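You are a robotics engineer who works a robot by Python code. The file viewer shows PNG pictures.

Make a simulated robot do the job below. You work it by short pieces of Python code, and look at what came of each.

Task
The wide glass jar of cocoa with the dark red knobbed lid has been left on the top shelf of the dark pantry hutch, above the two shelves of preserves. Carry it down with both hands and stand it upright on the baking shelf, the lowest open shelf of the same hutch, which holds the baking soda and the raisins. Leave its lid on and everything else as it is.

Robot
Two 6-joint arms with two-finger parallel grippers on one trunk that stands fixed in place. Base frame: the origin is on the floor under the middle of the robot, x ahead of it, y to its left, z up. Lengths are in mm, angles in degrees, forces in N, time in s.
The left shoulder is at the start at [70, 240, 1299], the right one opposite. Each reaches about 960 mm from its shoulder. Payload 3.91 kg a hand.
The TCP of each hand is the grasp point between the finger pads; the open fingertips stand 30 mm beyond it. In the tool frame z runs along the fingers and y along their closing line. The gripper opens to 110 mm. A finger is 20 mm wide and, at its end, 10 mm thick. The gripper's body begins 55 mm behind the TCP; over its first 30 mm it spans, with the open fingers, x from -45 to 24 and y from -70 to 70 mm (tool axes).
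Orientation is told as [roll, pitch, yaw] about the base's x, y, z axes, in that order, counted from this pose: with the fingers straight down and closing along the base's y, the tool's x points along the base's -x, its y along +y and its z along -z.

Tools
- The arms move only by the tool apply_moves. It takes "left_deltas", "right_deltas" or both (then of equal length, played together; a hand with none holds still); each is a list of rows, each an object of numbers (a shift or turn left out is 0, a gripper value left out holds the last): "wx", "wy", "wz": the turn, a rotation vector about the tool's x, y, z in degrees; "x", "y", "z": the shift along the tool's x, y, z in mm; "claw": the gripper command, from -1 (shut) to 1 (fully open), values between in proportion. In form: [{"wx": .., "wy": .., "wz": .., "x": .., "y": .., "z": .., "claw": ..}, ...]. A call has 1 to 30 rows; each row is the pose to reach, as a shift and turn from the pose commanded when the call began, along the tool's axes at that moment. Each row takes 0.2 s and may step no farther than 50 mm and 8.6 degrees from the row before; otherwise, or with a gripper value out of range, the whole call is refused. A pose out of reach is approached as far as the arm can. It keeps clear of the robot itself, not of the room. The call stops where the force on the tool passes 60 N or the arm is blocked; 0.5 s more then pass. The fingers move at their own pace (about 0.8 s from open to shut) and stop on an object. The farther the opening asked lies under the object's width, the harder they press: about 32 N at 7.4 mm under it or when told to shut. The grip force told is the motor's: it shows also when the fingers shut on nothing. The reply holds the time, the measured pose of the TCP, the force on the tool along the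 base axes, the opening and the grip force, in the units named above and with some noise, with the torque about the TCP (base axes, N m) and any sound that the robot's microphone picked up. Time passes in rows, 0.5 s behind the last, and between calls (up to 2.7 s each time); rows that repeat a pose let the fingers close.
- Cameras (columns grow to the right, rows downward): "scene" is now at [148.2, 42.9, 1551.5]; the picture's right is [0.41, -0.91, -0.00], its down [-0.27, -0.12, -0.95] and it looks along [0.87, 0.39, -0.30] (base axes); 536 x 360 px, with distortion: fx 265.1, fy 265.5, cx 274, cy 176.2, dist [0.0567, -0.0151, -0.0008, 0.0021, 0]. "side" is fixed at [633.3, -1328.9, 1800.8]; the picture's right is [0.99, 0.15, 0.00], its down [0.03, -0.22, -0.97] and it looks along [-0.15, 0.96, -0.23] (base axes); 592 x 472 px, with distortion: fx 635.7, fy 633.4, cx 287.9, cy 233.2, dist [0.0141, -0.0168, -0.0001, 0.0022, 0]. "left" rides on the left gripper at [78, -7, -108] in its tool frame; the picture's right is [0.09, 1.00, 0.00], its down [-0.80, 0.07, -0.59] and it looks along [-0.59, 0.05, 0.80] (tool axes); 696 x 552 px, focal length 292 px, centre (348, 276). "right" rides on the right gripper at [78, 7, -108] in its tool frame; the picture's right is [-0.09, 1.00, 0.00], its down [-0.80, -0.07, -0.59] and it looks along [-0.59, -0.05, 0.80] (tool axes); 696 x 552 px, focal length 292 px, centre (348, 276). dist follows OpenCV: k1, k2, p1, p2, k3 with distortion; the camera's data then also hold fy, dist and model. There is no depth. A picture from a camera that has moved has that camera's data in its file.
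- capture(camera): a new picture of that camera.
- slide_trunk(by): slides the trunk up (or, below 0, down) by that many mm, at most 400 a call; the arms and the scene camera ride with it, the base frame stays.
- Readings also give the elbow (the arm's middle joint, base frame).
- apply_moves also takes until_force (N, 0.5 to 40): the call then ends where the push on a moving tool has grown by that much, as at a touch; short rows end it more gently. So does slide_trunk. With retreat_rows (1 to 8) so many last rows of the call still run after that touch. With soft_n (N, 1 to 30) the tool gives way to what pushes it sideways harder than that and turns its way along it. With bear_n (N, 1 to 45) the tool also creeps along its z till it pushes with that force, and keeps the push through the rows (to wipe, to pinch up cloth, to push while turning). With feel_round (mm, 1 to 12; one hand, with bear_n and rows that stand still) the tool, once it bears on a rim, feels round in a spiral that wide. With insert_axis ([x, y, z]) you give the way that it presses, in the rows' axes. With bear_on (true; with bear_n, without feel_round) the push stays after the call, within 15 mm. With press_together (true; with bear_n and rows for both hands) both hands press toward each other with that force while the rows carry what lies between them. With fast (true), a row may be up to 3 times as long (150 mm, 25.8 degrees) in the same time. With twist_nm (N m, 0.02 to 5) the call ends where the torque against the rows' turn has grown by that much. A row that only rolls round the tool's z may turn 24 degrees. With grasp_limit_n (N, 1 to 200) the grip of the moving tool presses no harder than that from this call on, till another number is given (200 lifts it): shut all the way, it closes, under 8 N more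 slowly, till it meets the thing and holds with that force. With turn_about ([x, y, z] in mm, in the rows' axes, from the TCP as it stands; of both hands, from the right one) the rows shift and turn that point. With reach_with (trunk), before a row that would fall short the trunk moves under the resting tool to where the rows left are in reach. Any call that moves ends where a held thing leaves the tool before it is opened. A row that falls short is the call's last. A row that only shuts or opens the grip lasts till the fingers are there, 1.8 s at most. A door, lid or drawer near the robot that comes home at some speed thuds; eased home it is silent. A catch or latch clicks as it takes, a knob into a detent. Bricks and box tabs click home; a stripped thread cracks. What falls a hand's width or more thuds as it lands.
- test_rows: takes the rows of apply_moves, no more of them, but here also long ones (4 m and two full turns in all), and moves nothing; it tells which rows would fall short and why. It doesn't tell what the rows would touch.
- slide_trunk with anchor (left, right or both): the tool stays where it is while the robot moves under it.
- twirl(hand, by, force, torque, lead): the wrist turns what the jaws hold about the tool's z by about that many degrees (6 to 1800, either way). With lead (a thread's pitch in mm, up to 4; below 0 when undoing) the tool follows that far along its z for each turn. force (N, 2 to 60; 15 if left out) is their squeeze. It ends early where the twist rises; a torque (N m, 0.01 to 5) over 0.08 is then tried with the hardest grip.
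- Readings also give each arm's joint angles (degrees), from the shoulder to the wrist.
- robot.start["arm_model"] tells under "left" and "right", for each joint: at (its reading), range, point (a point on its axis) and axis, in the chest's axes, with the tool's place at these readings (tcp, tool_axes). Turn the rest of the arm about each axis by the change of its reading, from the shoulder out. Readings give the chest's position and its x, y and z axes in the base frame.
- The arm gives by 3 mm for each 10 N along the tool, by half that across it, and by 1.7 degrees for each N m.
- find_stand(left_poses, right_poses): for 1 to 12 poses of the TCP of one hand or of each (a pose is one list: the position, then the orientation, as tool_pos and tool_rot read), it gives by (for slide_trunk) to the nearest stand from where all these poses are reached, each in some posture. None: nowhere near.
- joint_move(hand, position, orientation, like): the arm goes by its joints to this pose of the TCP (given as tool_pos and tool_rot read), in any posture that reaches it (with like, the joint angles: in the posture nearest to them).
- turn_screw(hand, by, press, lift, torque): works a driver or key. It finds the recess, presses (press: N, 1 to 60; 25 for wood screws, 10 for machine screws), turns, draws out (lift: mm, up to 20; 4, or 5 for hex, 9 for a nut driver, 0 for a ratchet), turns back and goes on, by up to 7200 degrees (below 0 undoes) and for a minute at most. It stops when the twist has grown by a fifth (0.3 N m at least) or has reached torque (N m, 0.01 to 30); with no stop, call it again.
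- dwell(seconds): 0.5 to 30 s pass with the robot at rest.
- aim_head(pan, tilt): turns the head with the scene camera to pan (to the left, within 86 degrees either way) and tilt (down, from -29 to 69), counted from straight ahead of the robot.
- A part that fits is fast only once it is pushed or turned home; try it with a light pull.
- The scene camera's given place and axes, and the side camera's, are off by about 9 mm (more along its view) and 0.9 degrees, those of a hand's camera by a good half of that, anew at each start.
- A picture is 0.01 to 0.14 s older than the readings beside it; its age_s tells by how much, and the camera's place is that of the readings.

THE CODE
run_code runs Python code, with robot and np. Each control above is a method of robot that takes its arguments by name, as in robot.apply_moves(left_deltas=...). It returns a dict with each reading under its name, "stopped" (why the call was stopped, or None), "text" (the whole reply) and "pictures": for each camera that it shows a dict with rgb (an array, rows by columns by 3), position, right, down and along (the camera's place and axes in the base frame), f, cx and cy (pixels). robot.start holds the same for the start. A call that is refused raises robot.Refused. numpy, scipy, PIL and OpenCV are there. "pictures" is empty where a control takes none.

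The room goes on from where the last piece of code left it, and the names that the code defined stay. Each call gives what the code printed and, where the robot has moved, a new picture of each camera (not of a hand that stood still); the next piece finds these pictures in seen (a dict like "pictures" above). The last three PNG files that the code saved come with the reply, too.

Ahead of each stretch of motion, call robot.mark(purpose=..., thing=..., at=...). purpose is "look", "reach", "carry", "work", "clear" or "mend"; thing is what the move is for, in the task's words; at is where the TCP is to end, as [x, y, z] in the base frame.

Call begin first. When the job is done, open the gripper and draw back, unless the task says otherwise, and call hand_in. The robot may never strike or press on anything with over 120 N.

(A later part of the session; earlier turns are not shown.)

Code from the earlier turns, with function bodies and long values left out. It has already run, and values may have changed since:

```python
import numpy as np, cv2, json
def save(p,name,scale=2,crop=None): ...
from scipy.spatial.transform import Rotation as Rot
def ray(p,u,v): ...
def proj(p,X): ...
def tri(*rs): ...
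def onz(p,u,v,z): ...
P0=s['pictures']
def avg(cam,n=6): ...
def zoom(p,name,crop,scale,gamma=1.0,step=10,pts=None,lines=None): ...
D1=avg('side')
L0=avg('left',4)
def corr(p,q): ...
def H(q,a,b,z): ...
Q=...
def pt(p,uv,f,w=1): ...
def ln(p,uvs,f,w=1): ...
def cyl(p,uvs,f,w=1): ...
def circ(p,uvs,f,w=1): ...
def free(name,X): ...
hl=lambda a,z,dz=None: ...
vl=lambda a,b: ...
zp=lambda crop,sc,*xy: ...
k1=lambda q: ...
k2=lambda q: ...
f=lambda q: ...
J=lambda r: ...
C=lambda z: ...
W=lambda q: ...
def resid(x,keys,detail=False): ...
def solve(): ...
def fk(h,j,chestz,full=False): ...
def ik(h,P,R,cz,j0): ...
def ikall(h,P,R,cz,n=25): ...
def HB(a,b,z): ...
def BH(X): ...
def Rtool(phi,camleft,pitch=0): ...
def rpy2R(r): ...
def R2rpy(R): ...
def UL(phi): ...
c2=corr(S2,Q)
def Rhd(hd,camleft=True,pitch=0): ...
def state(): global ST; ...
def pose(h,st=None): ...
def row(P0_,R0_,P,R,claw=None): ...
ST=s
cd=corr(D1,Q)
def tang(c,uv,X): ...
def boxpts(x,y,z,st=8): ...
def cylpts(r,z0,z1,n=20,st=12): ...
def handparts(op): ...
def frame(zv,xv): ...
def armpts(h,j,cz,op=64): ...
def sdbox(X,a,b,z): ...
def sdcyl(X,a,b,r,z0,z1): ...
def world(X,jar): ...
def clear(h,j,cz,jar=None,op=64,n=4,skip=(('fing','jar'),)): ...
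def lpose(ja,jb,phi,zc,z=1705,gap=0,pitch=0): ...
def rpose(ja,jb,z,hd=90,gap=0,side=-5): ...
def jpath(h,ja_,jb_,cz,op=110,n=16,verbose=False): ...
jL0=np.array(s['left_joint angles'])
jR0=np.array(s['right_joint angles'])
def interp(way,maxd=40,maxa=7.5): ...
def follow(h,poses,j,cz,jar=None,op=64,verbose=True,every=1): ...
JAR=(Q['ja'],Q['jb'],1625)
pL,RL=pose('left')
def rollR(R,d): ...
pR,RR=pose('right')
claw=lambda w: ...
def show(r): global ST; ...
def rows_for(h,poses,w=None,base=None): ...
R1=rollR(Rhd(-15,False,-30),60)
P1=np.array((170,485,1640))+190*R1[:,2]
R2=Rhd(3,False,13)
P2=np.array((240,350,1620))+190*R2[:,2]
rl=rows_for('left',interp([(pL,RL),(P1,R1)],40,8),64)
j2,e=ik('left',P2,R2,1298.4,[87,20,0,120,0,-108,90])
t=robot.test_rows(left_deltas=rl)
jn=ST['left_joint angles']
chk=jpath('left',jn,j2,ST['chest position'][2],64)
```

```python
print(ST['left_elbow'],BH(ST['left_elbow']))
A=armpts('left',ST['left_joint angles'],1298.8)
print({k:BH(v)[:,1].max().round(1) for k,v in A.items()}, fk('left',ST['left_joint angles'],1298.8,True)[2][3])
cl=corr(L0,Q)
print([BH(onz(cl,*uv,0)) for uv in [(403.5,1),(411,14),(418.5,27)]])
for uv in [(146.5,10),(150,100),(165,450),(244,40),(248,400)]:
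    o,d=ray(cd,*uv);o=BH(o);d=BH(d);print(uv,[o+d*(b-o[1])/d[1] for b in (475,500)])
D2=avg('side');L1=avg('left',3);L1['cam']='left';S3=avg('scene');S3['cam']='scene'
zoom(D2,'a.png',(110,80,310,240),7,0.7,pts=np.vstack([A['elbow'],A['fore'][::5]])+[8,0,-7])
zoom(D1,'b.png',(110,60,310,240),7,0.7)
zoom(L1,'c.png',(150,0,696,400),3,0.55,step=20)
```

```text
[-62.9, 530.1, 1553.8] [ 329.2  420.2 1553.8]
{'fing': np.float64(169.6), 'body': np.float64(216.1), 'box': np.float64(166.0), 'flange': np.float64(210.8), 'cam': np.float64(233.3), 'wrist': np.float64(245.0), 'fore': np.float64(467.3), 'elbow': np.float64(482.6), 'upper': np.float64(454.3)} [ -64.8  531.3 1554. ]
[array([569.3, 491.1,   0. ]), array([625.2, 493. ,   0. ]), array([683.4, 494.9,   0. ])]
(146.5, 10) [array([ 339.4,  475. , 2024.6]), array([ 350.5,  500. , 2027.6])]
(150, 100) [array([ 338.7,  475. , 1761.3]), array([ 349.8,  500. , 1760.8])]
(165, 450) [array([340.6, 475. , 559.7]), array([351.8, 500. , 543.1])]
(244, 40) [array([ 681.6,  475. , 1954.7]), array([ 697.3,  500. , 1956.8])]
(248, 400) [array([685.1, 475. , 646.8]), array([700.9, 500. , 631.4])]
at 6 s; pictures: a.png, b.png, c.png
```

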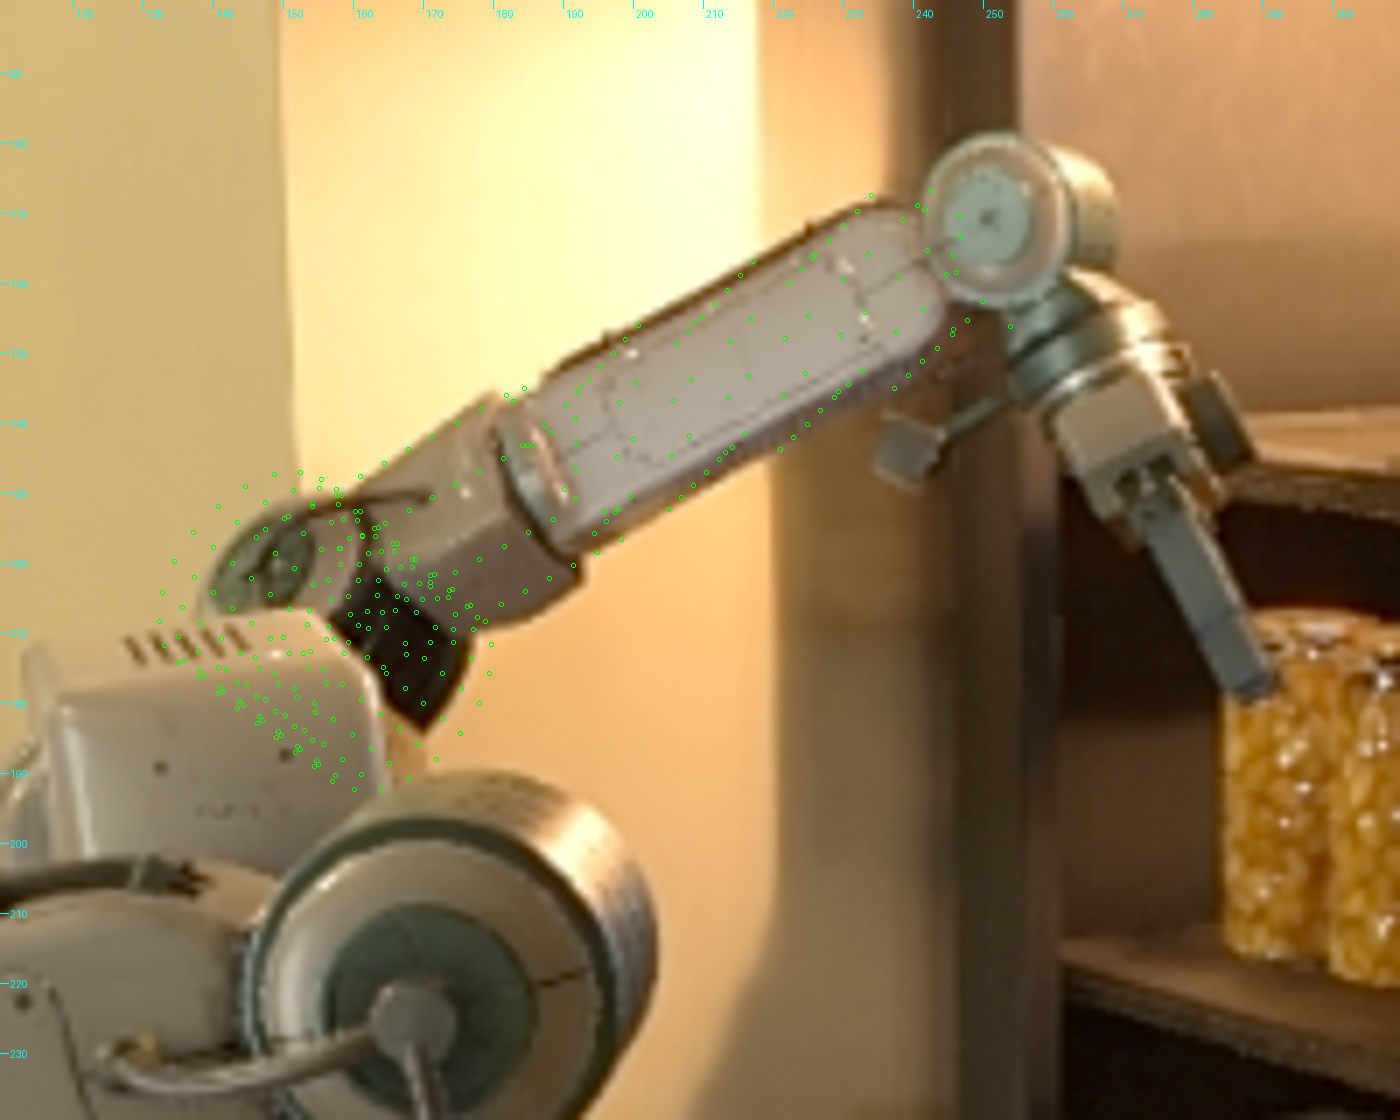

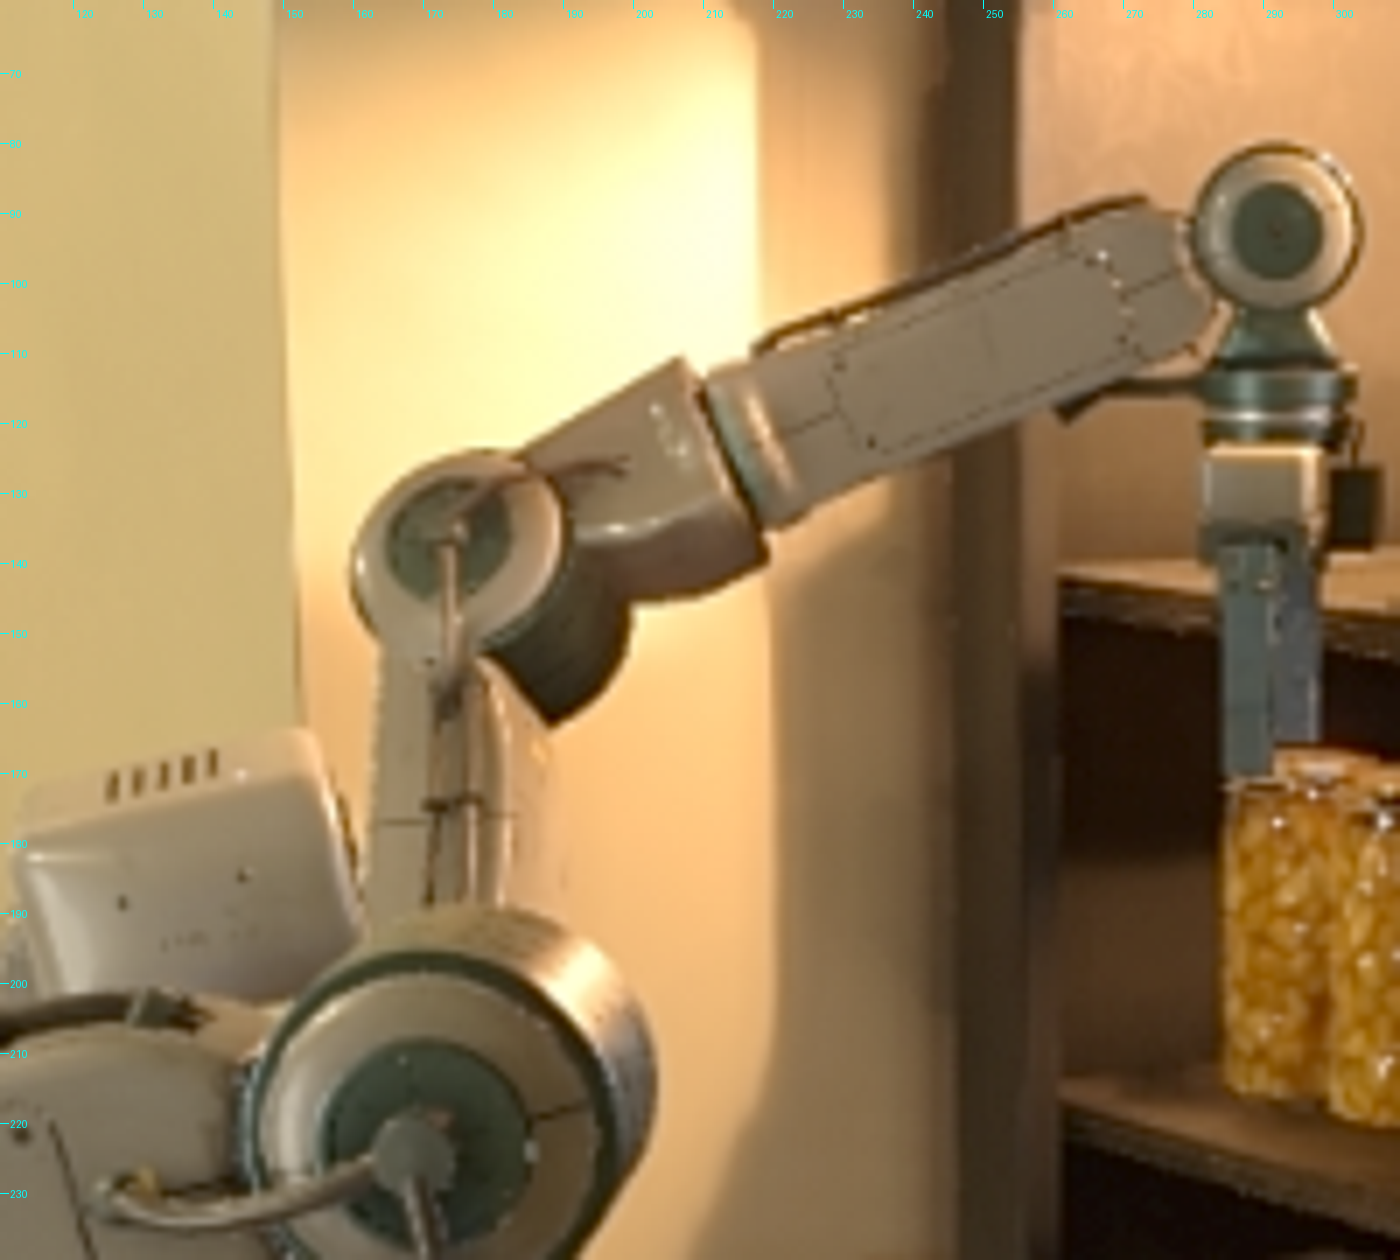

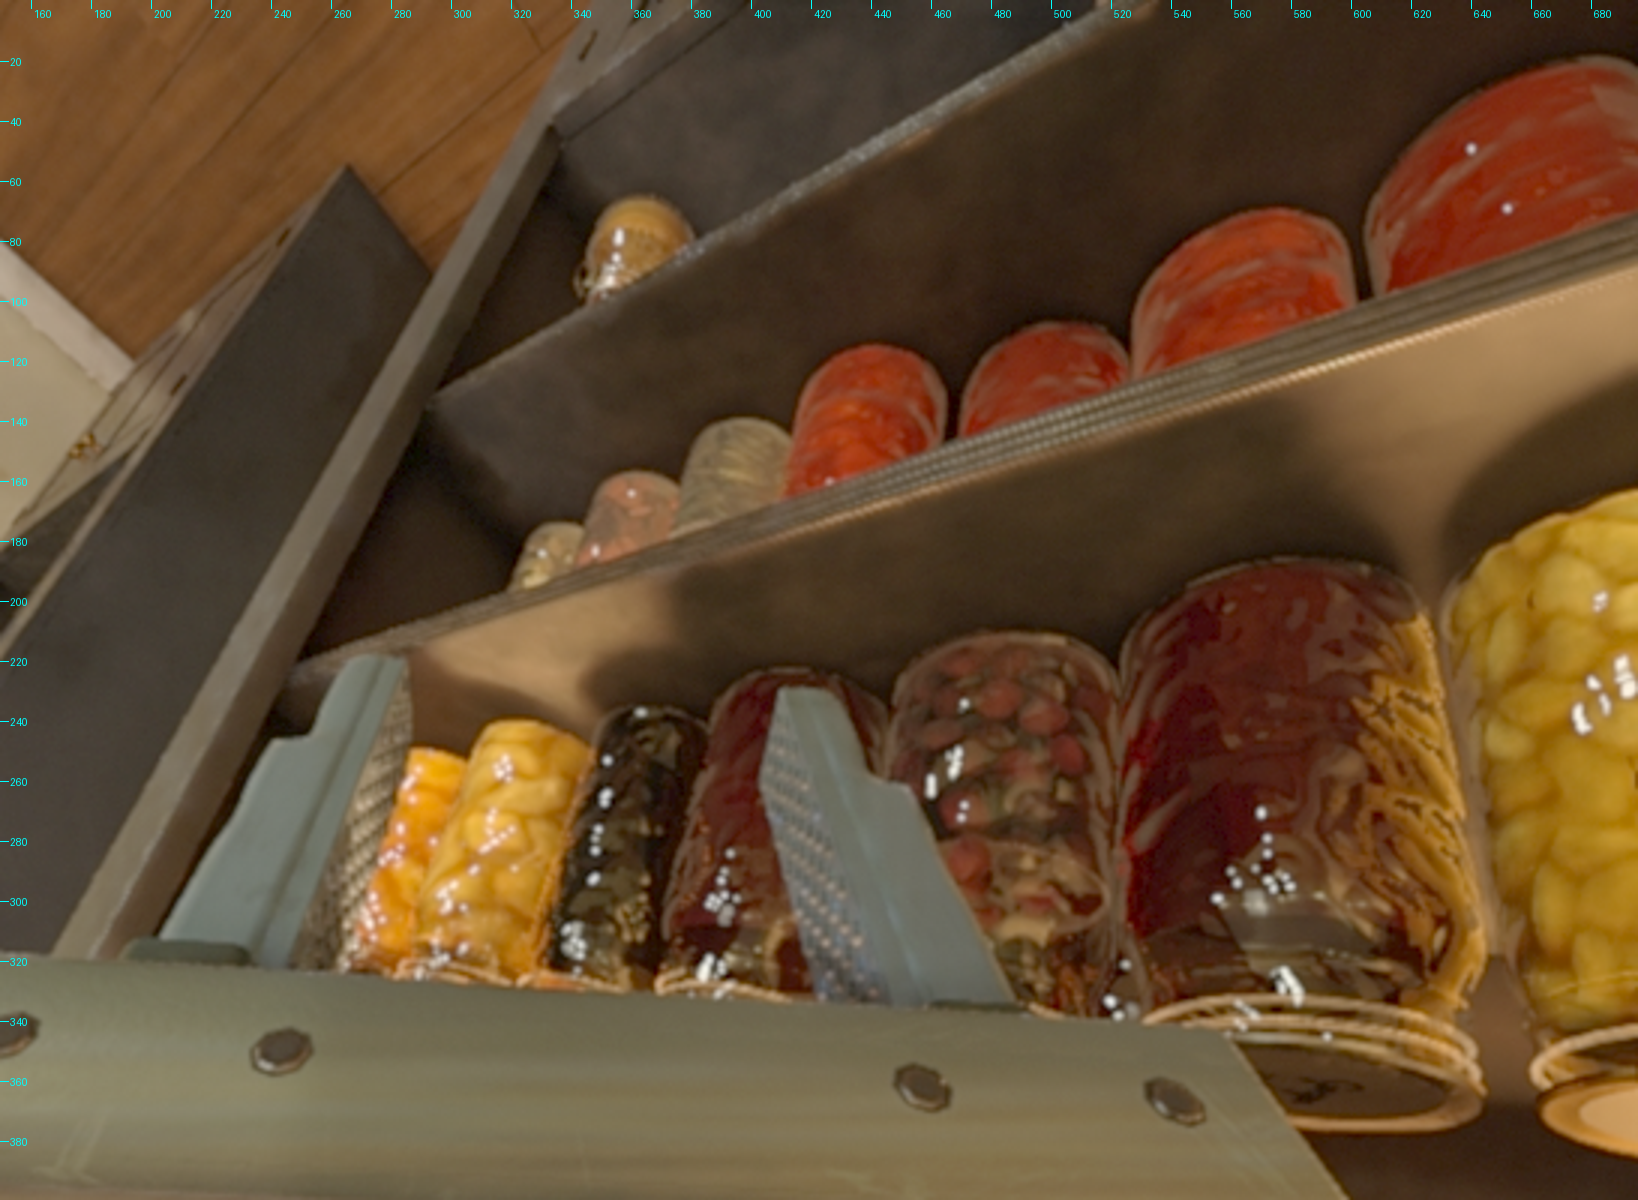

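```python
_world=world
def world(X,jar):
    o=_world(X,jar);o['wallL']=sdbox(X,(335,1200),(480,1500),(0,2500));return o
jn=np.array(ST['left_joint angles']);CZ=1298.6
print(clear('left',jn,CZ,JAR))
jrdy,e=ik('left',*lpose(810,-235,20,130,1660,gap=12,pitch=3),CZ,[87,20,0,120,0,-108,90]);print(jrdy,e)
for v1,v2 in [([8,130,0,128,135,-65,30],[12,62,0,138,75,-55,70]),([6,128,0,130,130,-60,35],[18,55,0,140,65,-55,80]),([4,130,0,130,130,-55,35],[24,50,0,140,60,-60,85])]:
    print(v1,v2)
    print(jpath('left',jn,v1,CZ,64,8,True));print(jpath('left',v1,v2,CZ,64,10,True));print(jpath('left',v2,jrdy,CZ,64,8,True))
```

```text
564.8] (53, 'elbow', 'wallL')
   1.0 [ 381.4  363.1 1287.1] wr [ 366.6  396.3 1473.6] el [  55.   553.9 1563. ] (60, 'elbow', 'wallL')
((5, 'elbow', 'wallL', np.float64(0.12)), 37, 0)
   0.1 [ 389.7  365.3 1269.2] wr [ 365.1  406.4 1453.1] el [  59.   582.9 1524.2] (45, 'elbow', 'wallL')
   0.2 [ 399.   363.7 1252.1] wr [ 363.9  413.6 1432.1] el [  63.9  607.1 1482.4] (35, 'elbow', 'wallL')
   0.3 [ 409.   358.7 1236.4] wr [ 362.8  417.9 1410.9] el [  69.8  626.1 1438.2] (29, 'elbow', 'wallL')
   0.4 [ 419.7  350.4 1222.6] wr [ 362.   419.3 1390. ] el [  76.7  639.6 1392.1] (29, 'elbow', 'wallL')
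   0.5 [ 430.6  339.2 1211.3] wr [ 361.3  418.1 1369.6] el [  84.4  647.5 1344.9] (28, 'elbow', 'wallL')
   0.6 [ 441.6  325.6 1202.8] wr [ 360.7  414.2 1350.1] el [  92.9  649.7 1297.2] (28, 'elbow', 'wallL')
   0.7 [ 452.3  310.2 1197.4] wr [ 360.   408.  1331.7] el [ 102.1  646.2 1249.7] (33, 'elbow', 'wallL')
   0.8 [ 462.5  293.6 1195.5] wr [ 359.3  399.7 1314.6] el [ 111.8  636.9 1203.1] (44, 'elbow', 'wallL')
   0.9 [ 471.9  276.4 1197. ] wr [ 358.4  389.4 1299.1] el [ 121.8  622.  1158.1] (59, 'elbow', 'wallL')
   1.0 [ 480.4  259.2 1202. ] wr [ 357.2  377.5 1285.3] el [ 132.   601.8 1115.2] (79, 'elbow', 'wallL')
((28, 'elbow', 'wallL', np.float64(0.5)), 43, -6)
   0.12 [ 529.7  291.4 1248.9] wr [ 379.5  386.  1316.7] el [ 171.6  583.6 1098.3] (107, 'fore', 'z2')
   0.25 [ 569.2  324.5 1303.3] wr [ 398.6  392.5 1352.1] el [ 216.9  562.9 1091.5] (50, 'box', 'z3')
   0.38 [ 597.6  356.8 1362.3] wr [ 414.1  396.5 1391.6] el [ 265.4  539.6 1096.1] (7, 'fing', 'z3')
   0.5 [ 614.7  386.3 1423.1] wr [ 425.4  397.5 1435.2] el [ 313.9  514.1 1112.8] (3, 'body', 'z3')
   0.62 [ 620.7  411.1 1483.7] wr [ 431.4  395.1 1482.6] el [ 359.7  486.6 1141.4] (-10, 'fing', 'pres')
   0.75 [ 616.6  429.6 1542.6] wr [ 431.2  388.7 1533.6] el [ 399.7  457.1 1181. ] (-19, 'fing', 'pres')
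   0.88 [ 602.7  440.4 1599.3] wr [ 423.5  378.2 1587.5] el [ 431.4  426.  1230.3] (-14, 'fing', 'pres')
   1.0 [ 579.3  442.8 1653.2] wr [ 407.1  363.1 1643.2] el [ 452.6  393.5 1286.9] (-10, 'fing', 'z4')
((-19, 'fing', 'pres', np.float64(0.75)), 88, 0)
[6, 128, 0, 130, 130, -60, 35] [18, 55, 0, 140, 65, -55, 80]
   0.12 [ 364.6  472.6 1534.3] wr [ 280.4  501.6 1702.2] el [ -48.   535.5 1557.4] (5, 'elbow', 'wallL')
   0.25 [ 384.   459.  1496.1] wr [ 308.5  486.2 1668.3] el [ -31.2  539.6 1560. ] (14, 'elbow', 'wallL')
   0.38 [ 398.3  444.4 1456.7] wr [ 331.3  470.6 1632.5] el [ -14.4  543.6 1561.4] (22, 'elbow', 'wallL')
   0.5 [ 407.4  428.8 1416.8] wr [ 348.8  454.8 1595.7] el [   2.2  547.6 1561.7] (30, 'elbow', 'wallL')
   0.62 [ 411.1  412.3 1377.1] wr [ 361.   439.  1558.4] el [  18.5  551.5 1560.9] (38, 'elbow', 'wallL')
   0.75 [ 409.5  395.  1338.2] wr [ 367.8  423.3 1521.4] el [  34.6  555.4 1559. ] (46, 'elbow', 'wallL')
   0.88 [ 402.8  377.  1300.7] wr [ 369.6  407.8 1485.3] el [  50.2  559.2 1556.2] (54, 'elbow', 'wallL')
   1.0 [ 391.1  358.3 1265.4] wr [ 366.5  392.7 1450.7] el [  65.4  562.9 1552.4] (61, 'elbow', 'wallL')
((5, 'elbow', 'wallL', np.float64(0.12)), 42, 0)
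   0.1 [ 399.2  358.9 1252.3] wr [ 362.4  402.4 1433.5] el [  65.6  592.4 1509.4] (43, 'elbow', 'wallL')
   0.2 [ 408.9  355.8 1240.3] wr [ 359.1  408.8 1415.9] el [  68.   616.1 1463.2] (32, 'elbow', 'wallL')
   0.3 [ 419.7  349.1 1230.3] wr [ 356.6  412.  1398.1] el [  72.9  633.7 1414.7] (28, 'elbow', 'wallL')
   0.4 [ 431.4  339.2 1222.9] wr [ 354.8  412.2 1380.7] el [  80.   645.  1364.6] (28, 'elbow', 'wallL')
   0.5 [ 443.6  326.6 1218.5] wr [ 353.6  409.5 1364. ] el [  89.5  649.6 1313.9] (26, 'elbow', 'wallL')
   0.6 [ 455.7  311.9 1217.7] wr [ 353.   404.  1348.3] el [ 101.2  647.7 1263.5] (31, 'elbow', 'wallL')
   0.7 [ 467.3  295.7 1220.6] wr [ 352.6  396.1 1334. ] el [ 114.8  639.1 1214.3] (43, 'elbow', 'wallL')
   0.8 [ 478.1  278.8 1227.4] wr [ 352.5  386.  1321.4] el [ 130.1  624.  1167. ] (62, 'elbow', 'wallL')
   0.9 [ 487.4  261.9 1237.9] wr [ 352.3  374.  1310.6] el [ 146.7  602.8 1122.7] (87, 'elbow', 'wallL')
   1.0 [ 495.1  245.8 1251.9] wr [ 352.   360.4 1301.7] el [ 164.2  575.6 1081.9] (117, 'elbow', 'wallL')
((26, 'elbow', 'wallL', np.float64(0.5)), 45, -34)
   0.12 [ 538.2  279.  1297.2] wr [ 374.4  368.7 1332.6] el [ 205.4  557.8 1076.5] (99, 'box', 'z3')
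   0.25 [ 571.9  313.1 1347.6] wr [ 393.5  375.5 1367.4] el [ 249.1  538.4 1080.1] (49, 'fing', 'z3')
   0.38 [ 595.6  346.2 1400.6] wr [ 408.8  380.5 1405.9] el [ 293.3  517.4 1093.1] (0, 'fing', 'z3')
   0.5 [ 609.6  376.7 1454.2] wr [ 419.8  383.1 1447.9] el [ 336.   495.  1115.7] (22, 'fing', 'pres')
   0.62 [ 614.3  402.8 1506.9] wr [ 425.9  383.1 1493.1] el [ 375.2  471.3 1147.3] (0, 'fing', 'pres')
   0.75 [ 610.6  423.2 1557.8] wr [ 426.3  379.9 1541.1] el [ 408.7  446.4 1187.3] (-10, 'fing', 'pres')
   0.88 [ 598.8  436.8 1606.7] wr [ 420.3  373.4 1591.4] el [ 435.   420.4 1234.3] (-9, 'fing', 'pres')
   1.0 [ 579.3  442.8 1653.2] wr [ 407.1  363.1 1643.2] el [ 452.6  393.5 1286.9] (-10, 'fing', 'z4')
((-10, 'fing', 'pres', np.float64(0.75)), 74, 0)
[4, 130, 0, 130, 130, -55, 35] [24, 50, 0, 140, 60, -60, 85]
   0.12 [ 366.9  472.  1534.9] wr [ 281.6  500.5 1702.2] el [ -47.5  534.2 1559.1] (6, 'elbow', 'wallL')
   0.25 [ 388.6  457.9 1496.8] wr [ 310.8  484.2 1668.1] el [ -30.   537.1 1563.2] (16, 'elbow', 'wallL')
   0.38 [ 405.   442.7 1457.2] wr [ 334.6  467.9 1631.9] el [ -12.4  540.  1566.1] (26, 'elbow', 'wallL')
   0.5 [ 415.8  426.5 1416.9] wr [ 352.8  451.5 1594.4] el [   5.1  542.9 1567.9] (35, 'elbow', 'wallL')
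   0.62 [ 421.1  409.4 1376.4] wr [ 365.5  435.3 1556.2] el [  22.5  545.7 1568.5] (44, 'elbow', 'wallL')
   0.75 [ 420.7  391.3 1336.6] wr [ 372.6  419.3 1518.2] el [  39.8  548.5 1568. ] (54, 'elbow', 'wallL')
   0.88 [ 414.9  372.3 1298.1] wr [ 374.5  403.6 1481.1] el [  56.8  551.2 1566.3] (63, 'elbow', 'wallL')
   1.0 [ 403.6  352.7 1261.8] wr [ 371.2  388.5 1445.6] el [  73.5  553.9 1563.5] (72, 'elbow', 'wallL')
((6, 'elbow', 'wallL', np.float64(0.12)), 44, 0)
   0.1 [ 409.3  355.2 1251.9] wr [ 364.7  400.1 1431.1] el [  69.2  587.5 1517.4] (48, 'elbow', 'wallL')
   0.2 [ 417.3  353.7 1242.9] wr [ 359.7  408.  1415.6] el [  68.6  614.4 1467.1] (33, 'elbow', 'wallL')
   0.3 [ 427.4  348.3 1235.7] wr [ 356.   412.1 1399.8] el [  72.2  633.9 1414. ] (28, 'elbow', 'wallL')
   0.4 [ 439.   339.4 1231.1] wr [ 353.5  412.6 1384.2] el [  79.9  645.8 1359.2] (26, 'elbow', 'wallL')
   0.5 [ 451.6  327.4 1229.8] wr [ 352.3  409.5 1369.4] el [  91.6  649.8 1304.1] (26, 'elbow', 'wallL')
   0.6 [ 464.7  313.  1232.5] wr [ 352.   403.3 1355.9] el [ 107.2  645.8 1249.9] (35, 'elbow', 'wallL')
   0.7 [ 477.4  296.8 1239.3] wr [ 352.3  394.1 1344.1] el [ 126.3  633.9 1198. ] (53, 'elbow', 'wallL')
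   0.8 [ 489.1  279.6 1250.3] wr [ 353.   382.3 1334.3] el [ 148.2  614.3 1149.5] (80, 'elbow', 'wallL')
   0.9 [ 499.2  262.4 1265.5] wr [ 353.8  368.3 1326.8] el [ 172.4  587.4 1105.4] (105, 'fore', 'z2')
   1.0 [ 507.1  245.8 1284.4] wr [ 354.4  352.6 1321.7] el [ 198.   553.8 1066.8] (111, 'elbow', 'z2')
((26, 'elbow', 'wallL', np.float64(0.4)), 43, -32)
   0.12 [ 544.9  278.3 1328.5] wr [ 375.1  360.3 1352. ] el [ 237.5  537.2 1069.7] (90, 'box', 'z3')
   0.25 [ 574.1  311.3 1375.9] wr [ 392.6  366.9 1385.8] el [ 277.7  519.4 1080. ] (39, 'fing', 'z3')
   0.38 [ 594.3  343.3 1424.8] wr [ 406.5  371.9 1422.6] el [ 317.1  500.6 1098. ] (20, 'fing', 'z3')
   0.5 [ 606.1  372.7 1473.6] wr [ 416.5  375.2 1462.4] el [ 354.1  480.8 1123.4] (28, 'fing', 'pres')
   0.62 [ 610.   398.4 1521.3] wr [ 422.   376.2 1504.7] el [ 387.4  460.1 1155.9] (7, 'fing', 'pres')
   0.75 [ 606.5  419.2 1567.2] wr [ 422.7  374.7 1549.3] el [ 415.7  438.6 1194.6] (-10, 'fing', 'z4')
   0.88 [ 596.2  434.2 1611.2] wr [ 417.9  370.4 1595.6] el [ 437.7  416.4 1238.7] (-5, 'fing', 'pres')
   1.0 [ 579.3  442.8 1653.2] wr [ 407.1  363.1 1643.2] el [ 452.6  393.5 1286.9] (-10, 'fing', 'z4')
((-10, 'fing', 'z4', np.float64(0.75)), 63, 0)
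at 6 s; pictures: none, as the robot has not moved
```

```python
v1=np.array([4,124,0,130,127,-55,38.]);v2=np.array([10,62,0,138,72,-52,75.])
print(jpath('left',jn,v1,CZ,64,8),jpath('left',v1,v2,CZ,64,12))
def jposes(h,ja_,jb_,cz,n): return [fk(h,ja_+(jb_-ja_)*t,cz) for t in np.linspace(0,1,n+1)[1:]]
def orth(R): return Rot.from_matrix(R).as_matrix()
def steps(h,poses):
    ps=[pose(h)]+poses
    return max(np.linalg.norm(b[0]-a[0]) for a,b in zip(ps,ps[1:])),max(np.degrees(Rot.from_matrix(a[1].T@b[1]).magnitude()) for a,b in zip(ps,ps[1:]))
ps=jposes('left',jn,v1,CZ,9);print(steps('left',ps))
rl=rows_for('left',ps);t=robot.test_rows(left_deltas=rl);print(t['text'])
P2,R2=fk('left',v2,CZ)
if t['text'].startswith('every'):
    robot.mark(purpose="mend",thing="left elbow, away from the wall",at=[float(v) for v in ps[-1][0]])
    show(robot.apply_moves(left_deltas=rl))
    jn2=ST['left_joint angles'];chk=jpath('left',jn2,v2,ST['chest position'][2],64);print(chk)
    if ST['stopped'] is None and chk[0][0]>20 and chk[1]<120 and chk[2]>-30:
        robot.mark(purpose="reach",thing="jar of cocoa",at=[float(v) for v in P2])
        show(robot.joint_move(hand='left',position=[float(v) for v in P2],orientation=[float(v) for v in R2rpy(R2)],like=[float(v) for v in v2]))
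```

```text
((5, 'elbow', 'wallL', np.float64(0.12)), 47, 0) ((30, 'elbow', 'wallL', np.float64(0.33)), 31, -7)
(np.float64(43.14698336157885), np.float64(2.5885595595015922))
every row is in reach
t 9.5 stopped None chest 1299.0
  left [407.3, 354.6, 1249.8] [ 538.8  -35.7 1249.8] [-16.3, -9.2, 8.8] F [-0.9, 0.4, 0.0] M [0.01, 0.03, 0.01] w 63.7 J [4.7, 123.3, 0.0, 129.8, 126.7, -55.7, 38.3]
  right [353.4, -529.7, 1439.7] [-122.9 -624.8 1439.7] [0.0, 0.1, 0.0] F [0.0, 0.2, 0.6] M [0.01, 0.01, 0.03] w 109.6 J [20.0, 126.7, 0.0, 101.0, 129.3, -103.2, 9.1]
   ["left joints allow a turn about the tool's z of: [210.0, -130.0]", 'the left forearm leant on something, up to 8 N', 'stops so far: 1']
((30, 'elbow', 'wallL', np.float64(0.31)), 31, -7)
t 12.4 stopped None chest 1299.0
  left [484.4, 262.2, 1196.9] [ 528.4 -155.6 1196.9] [-63.9, -19.1, 38.9] F [0.0, 0.2, 0.9] M [0.01, 0.01, -0.01] w 63.7 J [-19.4, 118.1, 0.0, 137.9, 138.3, 12.3, 28.9]
  right [353.6, -529.7, 1439.6] [-122.8 -624.9 1439.6] [0.0, 0.1, 0.0] F [0.0, 0.0, -0.8] M [-0.01, -0.01, 0.04] w 109.6 J [20.1, 126.7, 0.0, 101.1, 129.3, -103.2, 9.1]
   ['stops so far: 1']
at 12 s; pictures: scene, left, side
```

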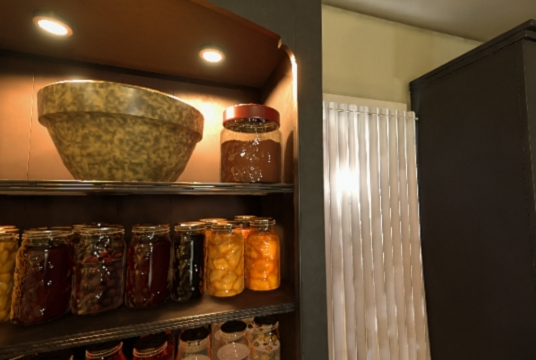

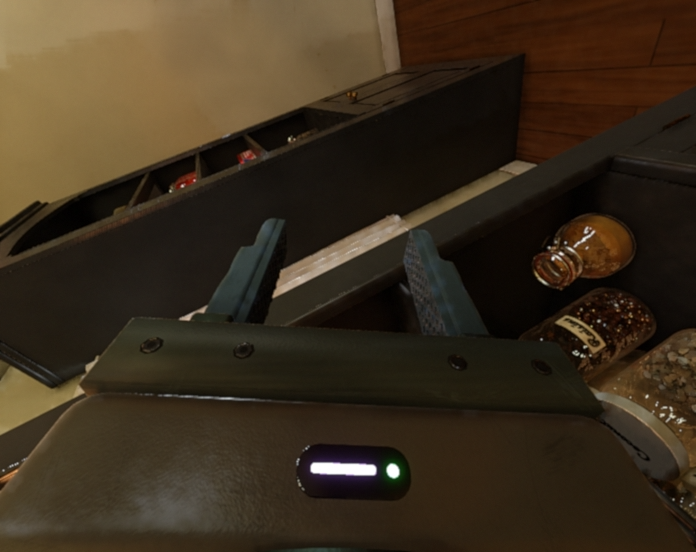

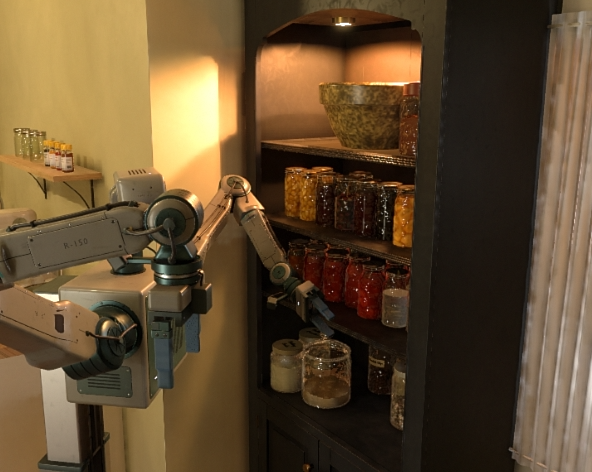

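```python
L2=avg('left',3);L2['cam']='left'
CZ=ST['chest position'][2]
c0=np.array(ST['left_joint angles']);print(fk('left',c0,CZ)[0]-pose('left')[0])
cA=np.array([3,104,0,137,136,-24,32.]);cB=np.array([3,76,0,137,136,-24,32.]);cC=np.array([8,64,0,137,126,-28,38.]);cD=np.array([50,15,0,132,30,-70,85.])
ps=jposes('left',c0,cA,CZ,5)+jposes('left',cA,cB,CZ,7)+jposes('left',cB,cC,CZ,3)
ps2=jposes('left',cC,cD,CZ,10)
print(steps('left',ps+ps2))
print(jpath('left',c0,cA,CZ,64,5,True),jpath('left',cA,cB,CZ,64,7,True),jpath('left',cB,cC,CZ,64,3,True))
print(robot.test_rows(left_deltas=rows_for('left',ps+ps2))['text'])
```

```text
[ 1.1 -0.7  2.5]
(np.float64(30.394657571899938), np.float64(7.778984471773243))
   0.2 [ 477.4  258.1 1214.1] wr [ 357.2  382.  1293.5] el [ 136.4  610.6 1463.7] (75, 'elbow', 'wallL')
   0.4 [ 467.9  254.9 1228.2] wr [ 356.3  385.8 1309. ] el [ 120.1  618.7 1450.1] (60, 'elbow', 'wallL')
   0.6 [ 457.1  252.2 1241.7] wr [ 354.8  389.4 1324.2] el [ 106.3  626.  1434.6] (48, 'elbow', 'wallL')
   0.8 [ 445.2  250.  1254.3] wr [ 352.6  392.6 1339. ] el [  95.2  632.3 1417.7] (39, 'elbow', 'wallL')
   1.0 [ 432.5  248.5 1265.8] wr [ 349.9  395.5 1353.4] el [  86.9  637.6 1399.7] (33, 'elbow', 'wallL')
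   0.14 [ 432.5  244.8 1265.4] wr [ 350.5  397.8 1342.5] el [  88.4  643.6 1371.8] (32, 'elbow', 'wallL')
   0.29 [ 432.6  241.  1265.1] wr [ 351.1  399.4 1331.4] el [  89.9  647.5 1343.5] (32, 'elbow', 'wallL')
   0.43 [ 432.6  237.3 1265.2] wr [ 351.7  400.2 1320.2] el [  91.4  649.5 1315. ] (33, 'elbow', 'wallL')
   0.57 [ 432.5  233.5 1265.5] wr [ 352.3  400.2 1309.1] el [  93.   649.5 1286.4] (32, 'elbow', 'wallL')
   0.71 [ 432.5  229.8 1266.1] wr [ 352.9  399.4 1297.9] el [  94.5  647.5 1257.9] (32, 'elbow', 'wallL')
   0.86 [ 432.5  226.2 1266.9] wr [ 353.5  397.8 1286.8] el [  96.   643.5 1229.6] (34, 'elbow', 'wallL')
   1.0 [ 432.4  222.6 1268. ] wr [ 354.   395.5 1275.9] el [  97.5  637.6 1201.7] (37, 'elbow', 'wallL')
   0.33 [ 432.7  218.8 1273.4] wr [ 355.5  392.4 1273.4] el [ 102.6  629.7 1175. ] (44, 'elbow', 'wallL')
   0.67 [ 433.3  214.6 1278.9] wr [ 357.3  388.6 1271.2] el [ 109.2  619.9 1149.2] (53, 'elbow', 'wallL')
   1.0 [ 434.2  210.  1284.7] wr [ 359.5  384.  1269.3] el [ 117.3  608.3 1124.5] (65, 'elbow', 'wallL')
((33, 'elbow', 'wallL', np.float64(1.0)), 4, 0) ((32, 'elbow', 'wallL', np.float64(0.14)), 2, -1) ((44, 'elbow', 'wallL', np.float64(0.33)), 0, 0)
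every row is in reach
at 12 s; pictures: scene, side
```

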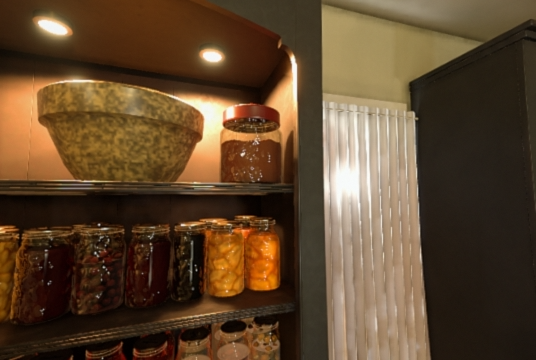

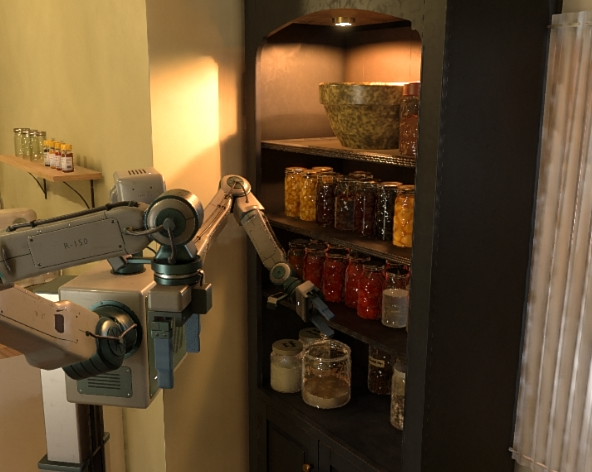

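```python
base=fk('left',c0,CZ);base=(base[0],orth(base[1]))
bias=[0,0,0,.5,1,1.5,1.5,1.5,1.5,1.5,1.5,1,.5,0,0]
psb=[(p+[0,b,0],R) for (p,R),b in zip(ps,bias)]
t=robot.test_rows(left_deltas=rows_for('left',psb+ps2,base=base));print(t['text'])
if t['text'].startswith('every'):
    robot.mark(purpose="reach",thing="jar of cocoa",at=[float(v) for v in psb[-1][0]])
    show(robot.apply_moves(left_deltas=rows_for('left',psb,base=base)))
```

```text
every row is in reach
t 16.0 stopped None chest 1299.3
  left [433.5, 209.0, 1283.3] [ 454.8 -157.5 1283.3] [-94.6, -9.1, 24.2] F [0.4, 0.5, -0.6] M [-0.01, -0.03, -0.01] w 63.7 J [7.9, 64.3, 0.0, 137.1, 126.2, -27.6, 37.6]
  right [353.9, -530.0, 1439.5] [-122.8 -625.4 1439.5] [0.0, 0.1, 0.0] F [-0.5, -0.6, -0.2] M [0.0, -0.02, -0.03] w 109.6 J [20.1, 126.6, 0.0, 101.1, 129.3, -103.2, 9.1]
   ["left joints allow a turn about the tool's z of: [210.0, -130.0]", 'stops so far: 1']
at 16 s; pictures: scene, left, side
```

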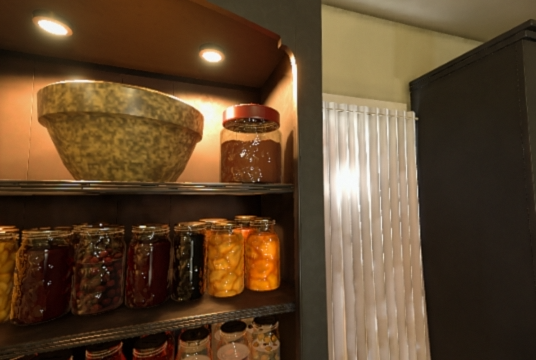

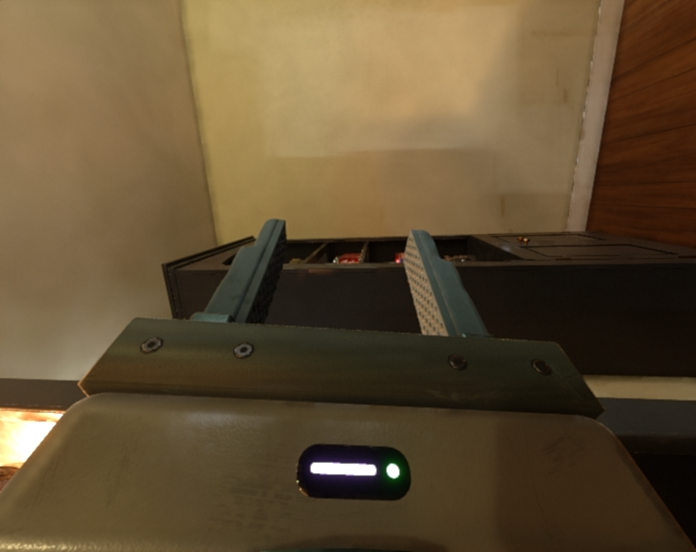

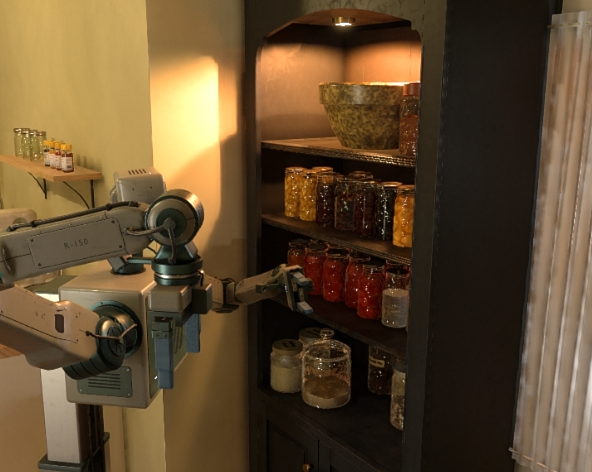

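```python
cr=P0['right']
print('wall',[onz(cr,*uv,0) for uv in [(0,165),(150,243),(305,324)]],'hutch2',[onz(cr,*uv,0) for uv in [(397,252),(325,318),(440,284)]],onz(c2,458,289,0))
CZ=ST['chest position'][2]
jl0=np.array(ST['left_joint angles']);jr0=np.array(ST['right_joint angles'])
from scipy.interpolate import CubicSpline
def resample(h,js,cz,n):
    js=np.array(js,float);t=np.r_[0,np.cumsum(np.linalg.norm(np.diff(js,axis=0),axis=1))];sp=CubicSpline(t,js,bc_type='natural')
    tt=np.linspace(0,t[-1],200);F=[fk(h,sp(x),cz) for x in tt]
    d=np.r_[0,np.cumsum([max(np.linalg.norm(b[0]-a[0])/50,np.degrees(Rot.from_matrix(a[1].T@b[1]).magnitude())/8.6) for a,b in zip(F,F[1:])])]
    return [sp(x) for x in np.interp(np.linspace(0,d[-1],n+1)[1:],d,tt)],d[-1]
ZO=-52
lm,e1=ik('left',HB(520,-120,1470),Rhd(-25,False,5),CZ,[50,40,0,135,60,-70,90])
le,e2=ik('left',*lpose(810,-235,20,235,1712+ZO,gap=10,pitch=5),CZ,[87,20,0,120,0,-108,90])
re_,e3=ik('right',np.array([665,160,1720.+ZO]),Rhd(86,True),CZ,[98,-18,0,50,70,-76,60])
print(lm,le,re_,e1,e2,e3)
N=26
JL,dl=resample('left',[jl0,lm,le],CZ,N);JR,dr=resample('right',[jr0,[50,60,0,100,100,-88,35],re_],CZ,N);print(dl,dr)
from scipy.spatial import cKDTree
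def mutual(jl,jr,cz,ol=64,orr=40):
    a=np.vstack(list(armpts('left',jl,cz,ol).values()));b=np.vstack(list(armpts('right',jr,cz,orr).values()));return round(cKDTree(a).query(b)[0].min())
for i in range(1,N,2):
    print(i,BH(fk('left',JL[i],CZ)[0]),JL[i],clear('left',JL[i],CZ,JAR,n=2),'| R',fk('right',JR[i],CZ)[0],fk('right',JR[i],CZ,True)[2][3],clear('right',JR[i],CZ,JAR,40,n=1),mutual(JL[i],JR[i],CZ))
def mbase(h):
    P,R=fk(h,ST[h+'_joint angles'],ST['chest position'][2]);return P,orth(R)
rl=rows_for('left',[fk('left',j,CZ) for j in JL],base=mbase('left'));rr=rows_for('right',[fk('right',j,CZ) for j in JR],40,base=mbase('right'))
print(robot.test_rows(left_deltas=rl,right_deltas=rr)['text'])
```

```text
wall [array([  549.8, -2344.2,     0. ]), array([ 1060.6, -1801.5,     0. ]), array([1833. , -985.9,   -0. ])] hutch2 [array([1258.6, -305.6,   -0. ]), array([1784.3, -828.1,    0. ]), array([1537.7,  -15.3,    0. ])] [1264.3 -300.3    0. ]
[ 49.1  64.3   0.  142.9  58.5 -61.2 132.8] [  86.7   19.2    0.   122.    -6.3 -113.9   88. ] [ 98.5 -18.5   0.   48.8  72.3 -75.8  59.7] 4.98798976161204e-13 1.1368683772161603e-13 2.028125469695184e-11
14.081456028382924 21.677975769754454
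1 [ 443.1 -154.5 1310.7] [ 16.2  67.    0.  139.8 112.7 -33.1  64.5] [(71, 'elbow', 'wallL'), (98, 'upper', 'wallL')] | R [ 388.6 -540.  1394.1] [  26.2 -625.5 1433.8] [(777, 'body', 'stileR')] 578
3 [ 444.7 -151.1 1334.8] [ 24.3  68.9   0.  142.1  99.5 -38.8  88.9] [(76, 'elbow', 'wallL'), (96, 'elbow', 'stileL')] | R [ 438.  -524.9 1363.5] [  72.3 -649.1 1335.9] [(759, 'body', 'stileR')] 584
5 [ 457.7 -146.9 1362.5] [ 31.6  69.5   0.  143.5  87.6 -44.4 107.6] [(83, 'elbow', 'wallL'), (91, 'elbow', 'stileL')] | R [ 493.2 -492.7 1355.8] [ 138.2 -642.7 1254.3] [(709, 'fing', 'stileR')] 573
7 [ 475.9 -141.1 1394. ] [ 37.8  69.    0.  144.   77.4 -49.7 120.2] [(89, 'elbow', 'stileL'), (93, 'elbow', 'wallL')] | R [ 549.9 -450.2 1370.8] [ 216.7 -610.1 1196.3] [(651, 'fing', 'stileR')] 556
9 [ 495.7 -133.1 1427.9] [ 43.2  67.4   0.  143.9  68.4 -54.9 128.1] [(89, 'elbow', 'stileL'), (92, 'elbow', 'z2')] | R [ 605.8 -401.  1404.8] [ 299.  -555.5 1167.2] [(590, 'fing', 'stileR')] 542
11 [ 515.9 -122.4 1463. ] [ 48.2  64.9   0.  143.1  60.1 -60.2 132.4] [(85, 'elbow', 'z2'), (93, 'elbow', 'stileL')] | R [ 653.5 -347.4 1447.2] [ 368.4 -491.5 1167.4] [(531, 'fing', 'stileR')] 533
13 [ 536.5 -109.2 1498. ] [ 52.9  61.6   0.  141.9  52.2 -65.6 133.5] [(79, 'elbow', 'z2'), (105, 'elbow', 'stileL')] | R [ 690.7 -287.3 1491.2] [ 420.3 -425.9 1186.9] [(469, 'fing', 'stileR')] 522
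15 [ 557.7  -93.5 1532.1] [ 57.6  57.4   0.  140.1  44.2 -71.5 132. ] [(73, 'elbow', 'z2'), (99, 'fore', 'z3')] | R [ 716.  -220.3 1533.6] [ 455.  -362.9 1216.9] [(403, 'fing', 'stileR')] 501
17 [ 579.4  -76.  1564.1] [ 62.5  52.2   0.  137.7  35.7 -78.1 128.2] [(72, 'elbow', 'z2'), (89, 'fore', 'z3')] | R [ 728.7 -147.7 1572.5] [ 474.8 -303.9 1251.3] [(332, 'fing', 'stileR')] 480
19 [ 601.4  -58.7 1592.7] [ 67.9  45.6   0.  134.7  26.4 -85.7 121.6] [(72, 'fing', 'z4'), (77, 'fore', 'z3')] | R [ 729.   -71.6 1606.4] [ 482.4 -249.4 1286.3] [(255, 'fing', 'stileR')] 458
21 [ 620.9  -46.6 1615.4] [ 74.1  37.4   0.  130.8  15.7 -94.7 112. ] [(45, 'fing', 'z4'), (66, 'fore', 'z3')] | R [ 717.7    6.1 1634.2] [ 480.1 -199.1 1319.9] [(179, 'fing', 'stileR')] 391
23 [ 630.6  -47.2 1630.3] [  80.6   28.2    0.   126.4    4.4 -104.6  100. ] [(34, 'fing', 'z4'), (59, 'fore', 'z3')] | R [ 696.    83.8 1655. ] [ 470.1 -152.7 1350.6] [(108, 'fing', 'stileR')] 311
25 [ 624.3  -60.6 1639.5] [  86.7   19.2    0.   122.    -6.3 -113.9   88. ] [(43, 'fing', 'z4'), (55, 'elbow', 'z3')] | R [ 665.  160. 1668.] [ 453.6 -109.8 1377.8] [(68, 'fing', 'stileR')] 234
every row is in reach
at 16 s; pictures: scene, side
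```

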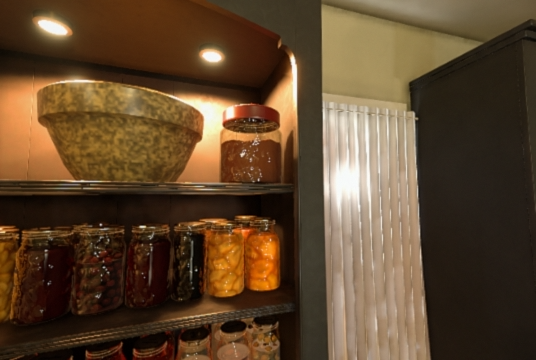

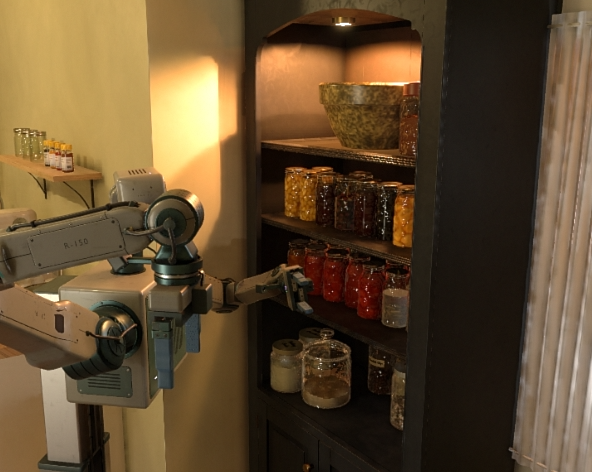

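```python
def wristline(A,B,n,ease=True):
    (Pa,Ra),(Pb,Rb)=A,B;wa=Pa-190*Ra[:,2];wb=Pb-190*Rb[:,2];w=Rot.from_matrix(Ra.T@Rb).as_rotvec();out=[]
    for i in range(1,n+1):
        t=i/n
        if ease:t=.6*t+.4*(3*t*t-2*t**3)
        R=Ra@Rot.from_rotvec(w*t).as_matrix();out.append((wa+(wb-wa)*t+190*R[:,2],R))
    return out
Pe,Re=fk('left',le,CZ)
pl=wristline(mbase('left'),(Pe+[0,0,8],orth(Re)),N)
jend,w=follow('left',pl,jl0,CZ,JAR,every=3);print(w)
pr=[fk('right',j,CZ) for j in JR];print([round(j[1]) for j in JR])
pr=[(p+[0,-2.*np.exp(-((j[1]-90)/14)**2),0],R) for (p,R),j in zip(pr,JR)]
rl=rows_for('left',pl,base=mbase('left'));rr=rows_for('right',pr,40,base=mbase('right'))
t=robot.test_rows(left_deltas=rl,right_deltas=rr);print(t['text'])
if t['text'].startswith('every') and w[0]>30:
    robot.mark(purpose="reach",thing="jar of cocoa",at=[float(v) for v in pl[-1][0]+[0,0,52]])
    show(robot.slide_trunk(by=52))
    S4=avg('scene',4);S4['cam']='scene'
    if ST['stopped'] is None: show(robot.apply_moves(left_deltas=rl,right_deltas=rr))
```

```text
0 [ 461.1 -160.  1295.1] [  9.6  64.3   0.  137.5 120.8 -26.2  44.1] 0 [(67, 'elbow', 'wallL'), (94, 'upper', 'wallL'), (113, 'elbow', 'stileL')]
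   3 [ 480.8 -168.4 1330.7] [ 16.8  63.    0.  138.7  95.5 -26.1  72.9] 0 [(85, 'elbow', 'wallL'), (109, 'elbow', 'stileL'), (112, 'upper', 'wallL')]
   6 [ 506.2 -173.2 1374.3] [ 27.1  58.7   0.  139.2  71.4 -36.2  99.3] 0 [(95, 'fore', 'z2'), (105, 'elbow', 'z2'), (112, 'elbow', 'stileL')]
   9 [ 534.9 -171.1 1422.7] [ 39.5  51.8   0.  138.7  57.9 -54.  111.5] 0 [(75, 'fore', 'z2'), (81, 'elbow', 'z2'), (114, 'upper', 'z2')]
   12 [ 563.4 -160.4 1473. ] [ 52.2  43.6   0.  136.9  47.9 -73.7 114.6] 0 [(63, 'elbow', 'z2'), (70, 'fore', 'z2'), (107, 'fore', 'pres')]
   15 [ 588.2 -141.4 1522.1] [ 63.6  35.5   0.  133.8  36.8 -91.2 111.8] 0 [(69, 'elbow', 'z2'), (94, 'elbow', 'pres'), (97, 'fore', 'pres')]
   18 [ 606.8 -116.9 1567.8] [  73.2   28.7    0.   130.    23.4 -103.7  105.2] 0 [(70, 'fing', 'z4'), (83, 'fore', 'z3'), (90, 'elbow', 'pres')]
   21 [ 618.2  -90.8 1607.5] [  80.8   23.3    0.   125.8    9.2 -110.8   96.8] 0 [(56, 'fing', 'z4'), (69, 'fore', 'z3'), (70, 'elbow', 'z3')]
   24 [ 623.6  -67.2 1639.1] [  86.5   19.6    0.   122.    -3.4 -113.5   89.3] 0 [(44, 'fing', 'z4'), (55, 'elbow', 'z3'), (61, 'fore', 'z3')]
   25 [ 624.3  -60.6 1647.5] [  87.9   18.7    0.   120.9   -6.8 -113.9   87.3] 0 [(43, 'fing', 'z4'), (54, 'elbow', 'z3'), (62, 'fore', 'z3')]
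(43, 'fing', 'z4')
[118, 110, 102, 94, 87, 79, 72, 64, 57, 50, 44, 38, 32, 27, 22, 17, 13, 9, 5, 1, -2, -6, -9, -12, -15, -19]
every row is in reach
t 17.3 stopped None chest 1349.9
  left [434.5, 209.5, 1333.5] [ 455.8 -157.8 1333.5] [-94.6, -9.0, 24.2] F [1.2, -0.5, -0.7] M [0.0, 0.02, 0.0] w 63.7 J [8.0, 64.2, 0.0, 137.1, 126.1, -27.7, 37.8]
  right [353.0, -530.6, 1490.2] [-123.8 -625.2 1490.2] [0.1, 0.1, 0.0] F [-0.4, 0.3, -0.7] M [0.02, 0.0, 0.01] w 109.6 J [19.9, 126.8, 0.0, 100.9, 129.4, -103.1, 9.0]
   ['stops so far: 1']
t 24.1 stopped None chest 1350.4
  left [488.7, 399.0, 1695.8] [ 627.9  -61.6 1695.8] [-94.9, -0.2, 114.4] F [-0.4, 0.1, 0.6] M [0.0, -0.01, 0.01] w 63.7 J [88.3, 19.1, 0.0, 121.1, -5.9, -114.4, 87.5]
  right [665.6, 159.6, 1716.7] [ 584.5 -356.1 1716.7] [89.9, 0.4, -4.0] F [0.7, 0.2, 0.0] M [0.0, 0.02, 0.02] w 40.2 J [98.1, -18.5, 0.0, 50.2, 72.0, -76.3, 60.7]
   ["left joints allow a turn about the tool's z of: [260.0, -80.0]", "right joints allow a turn about the tool's z of: [110.0, -230.0]", 'stops so far: 1']
at 24 s; pictures: scene, right, left, side
```

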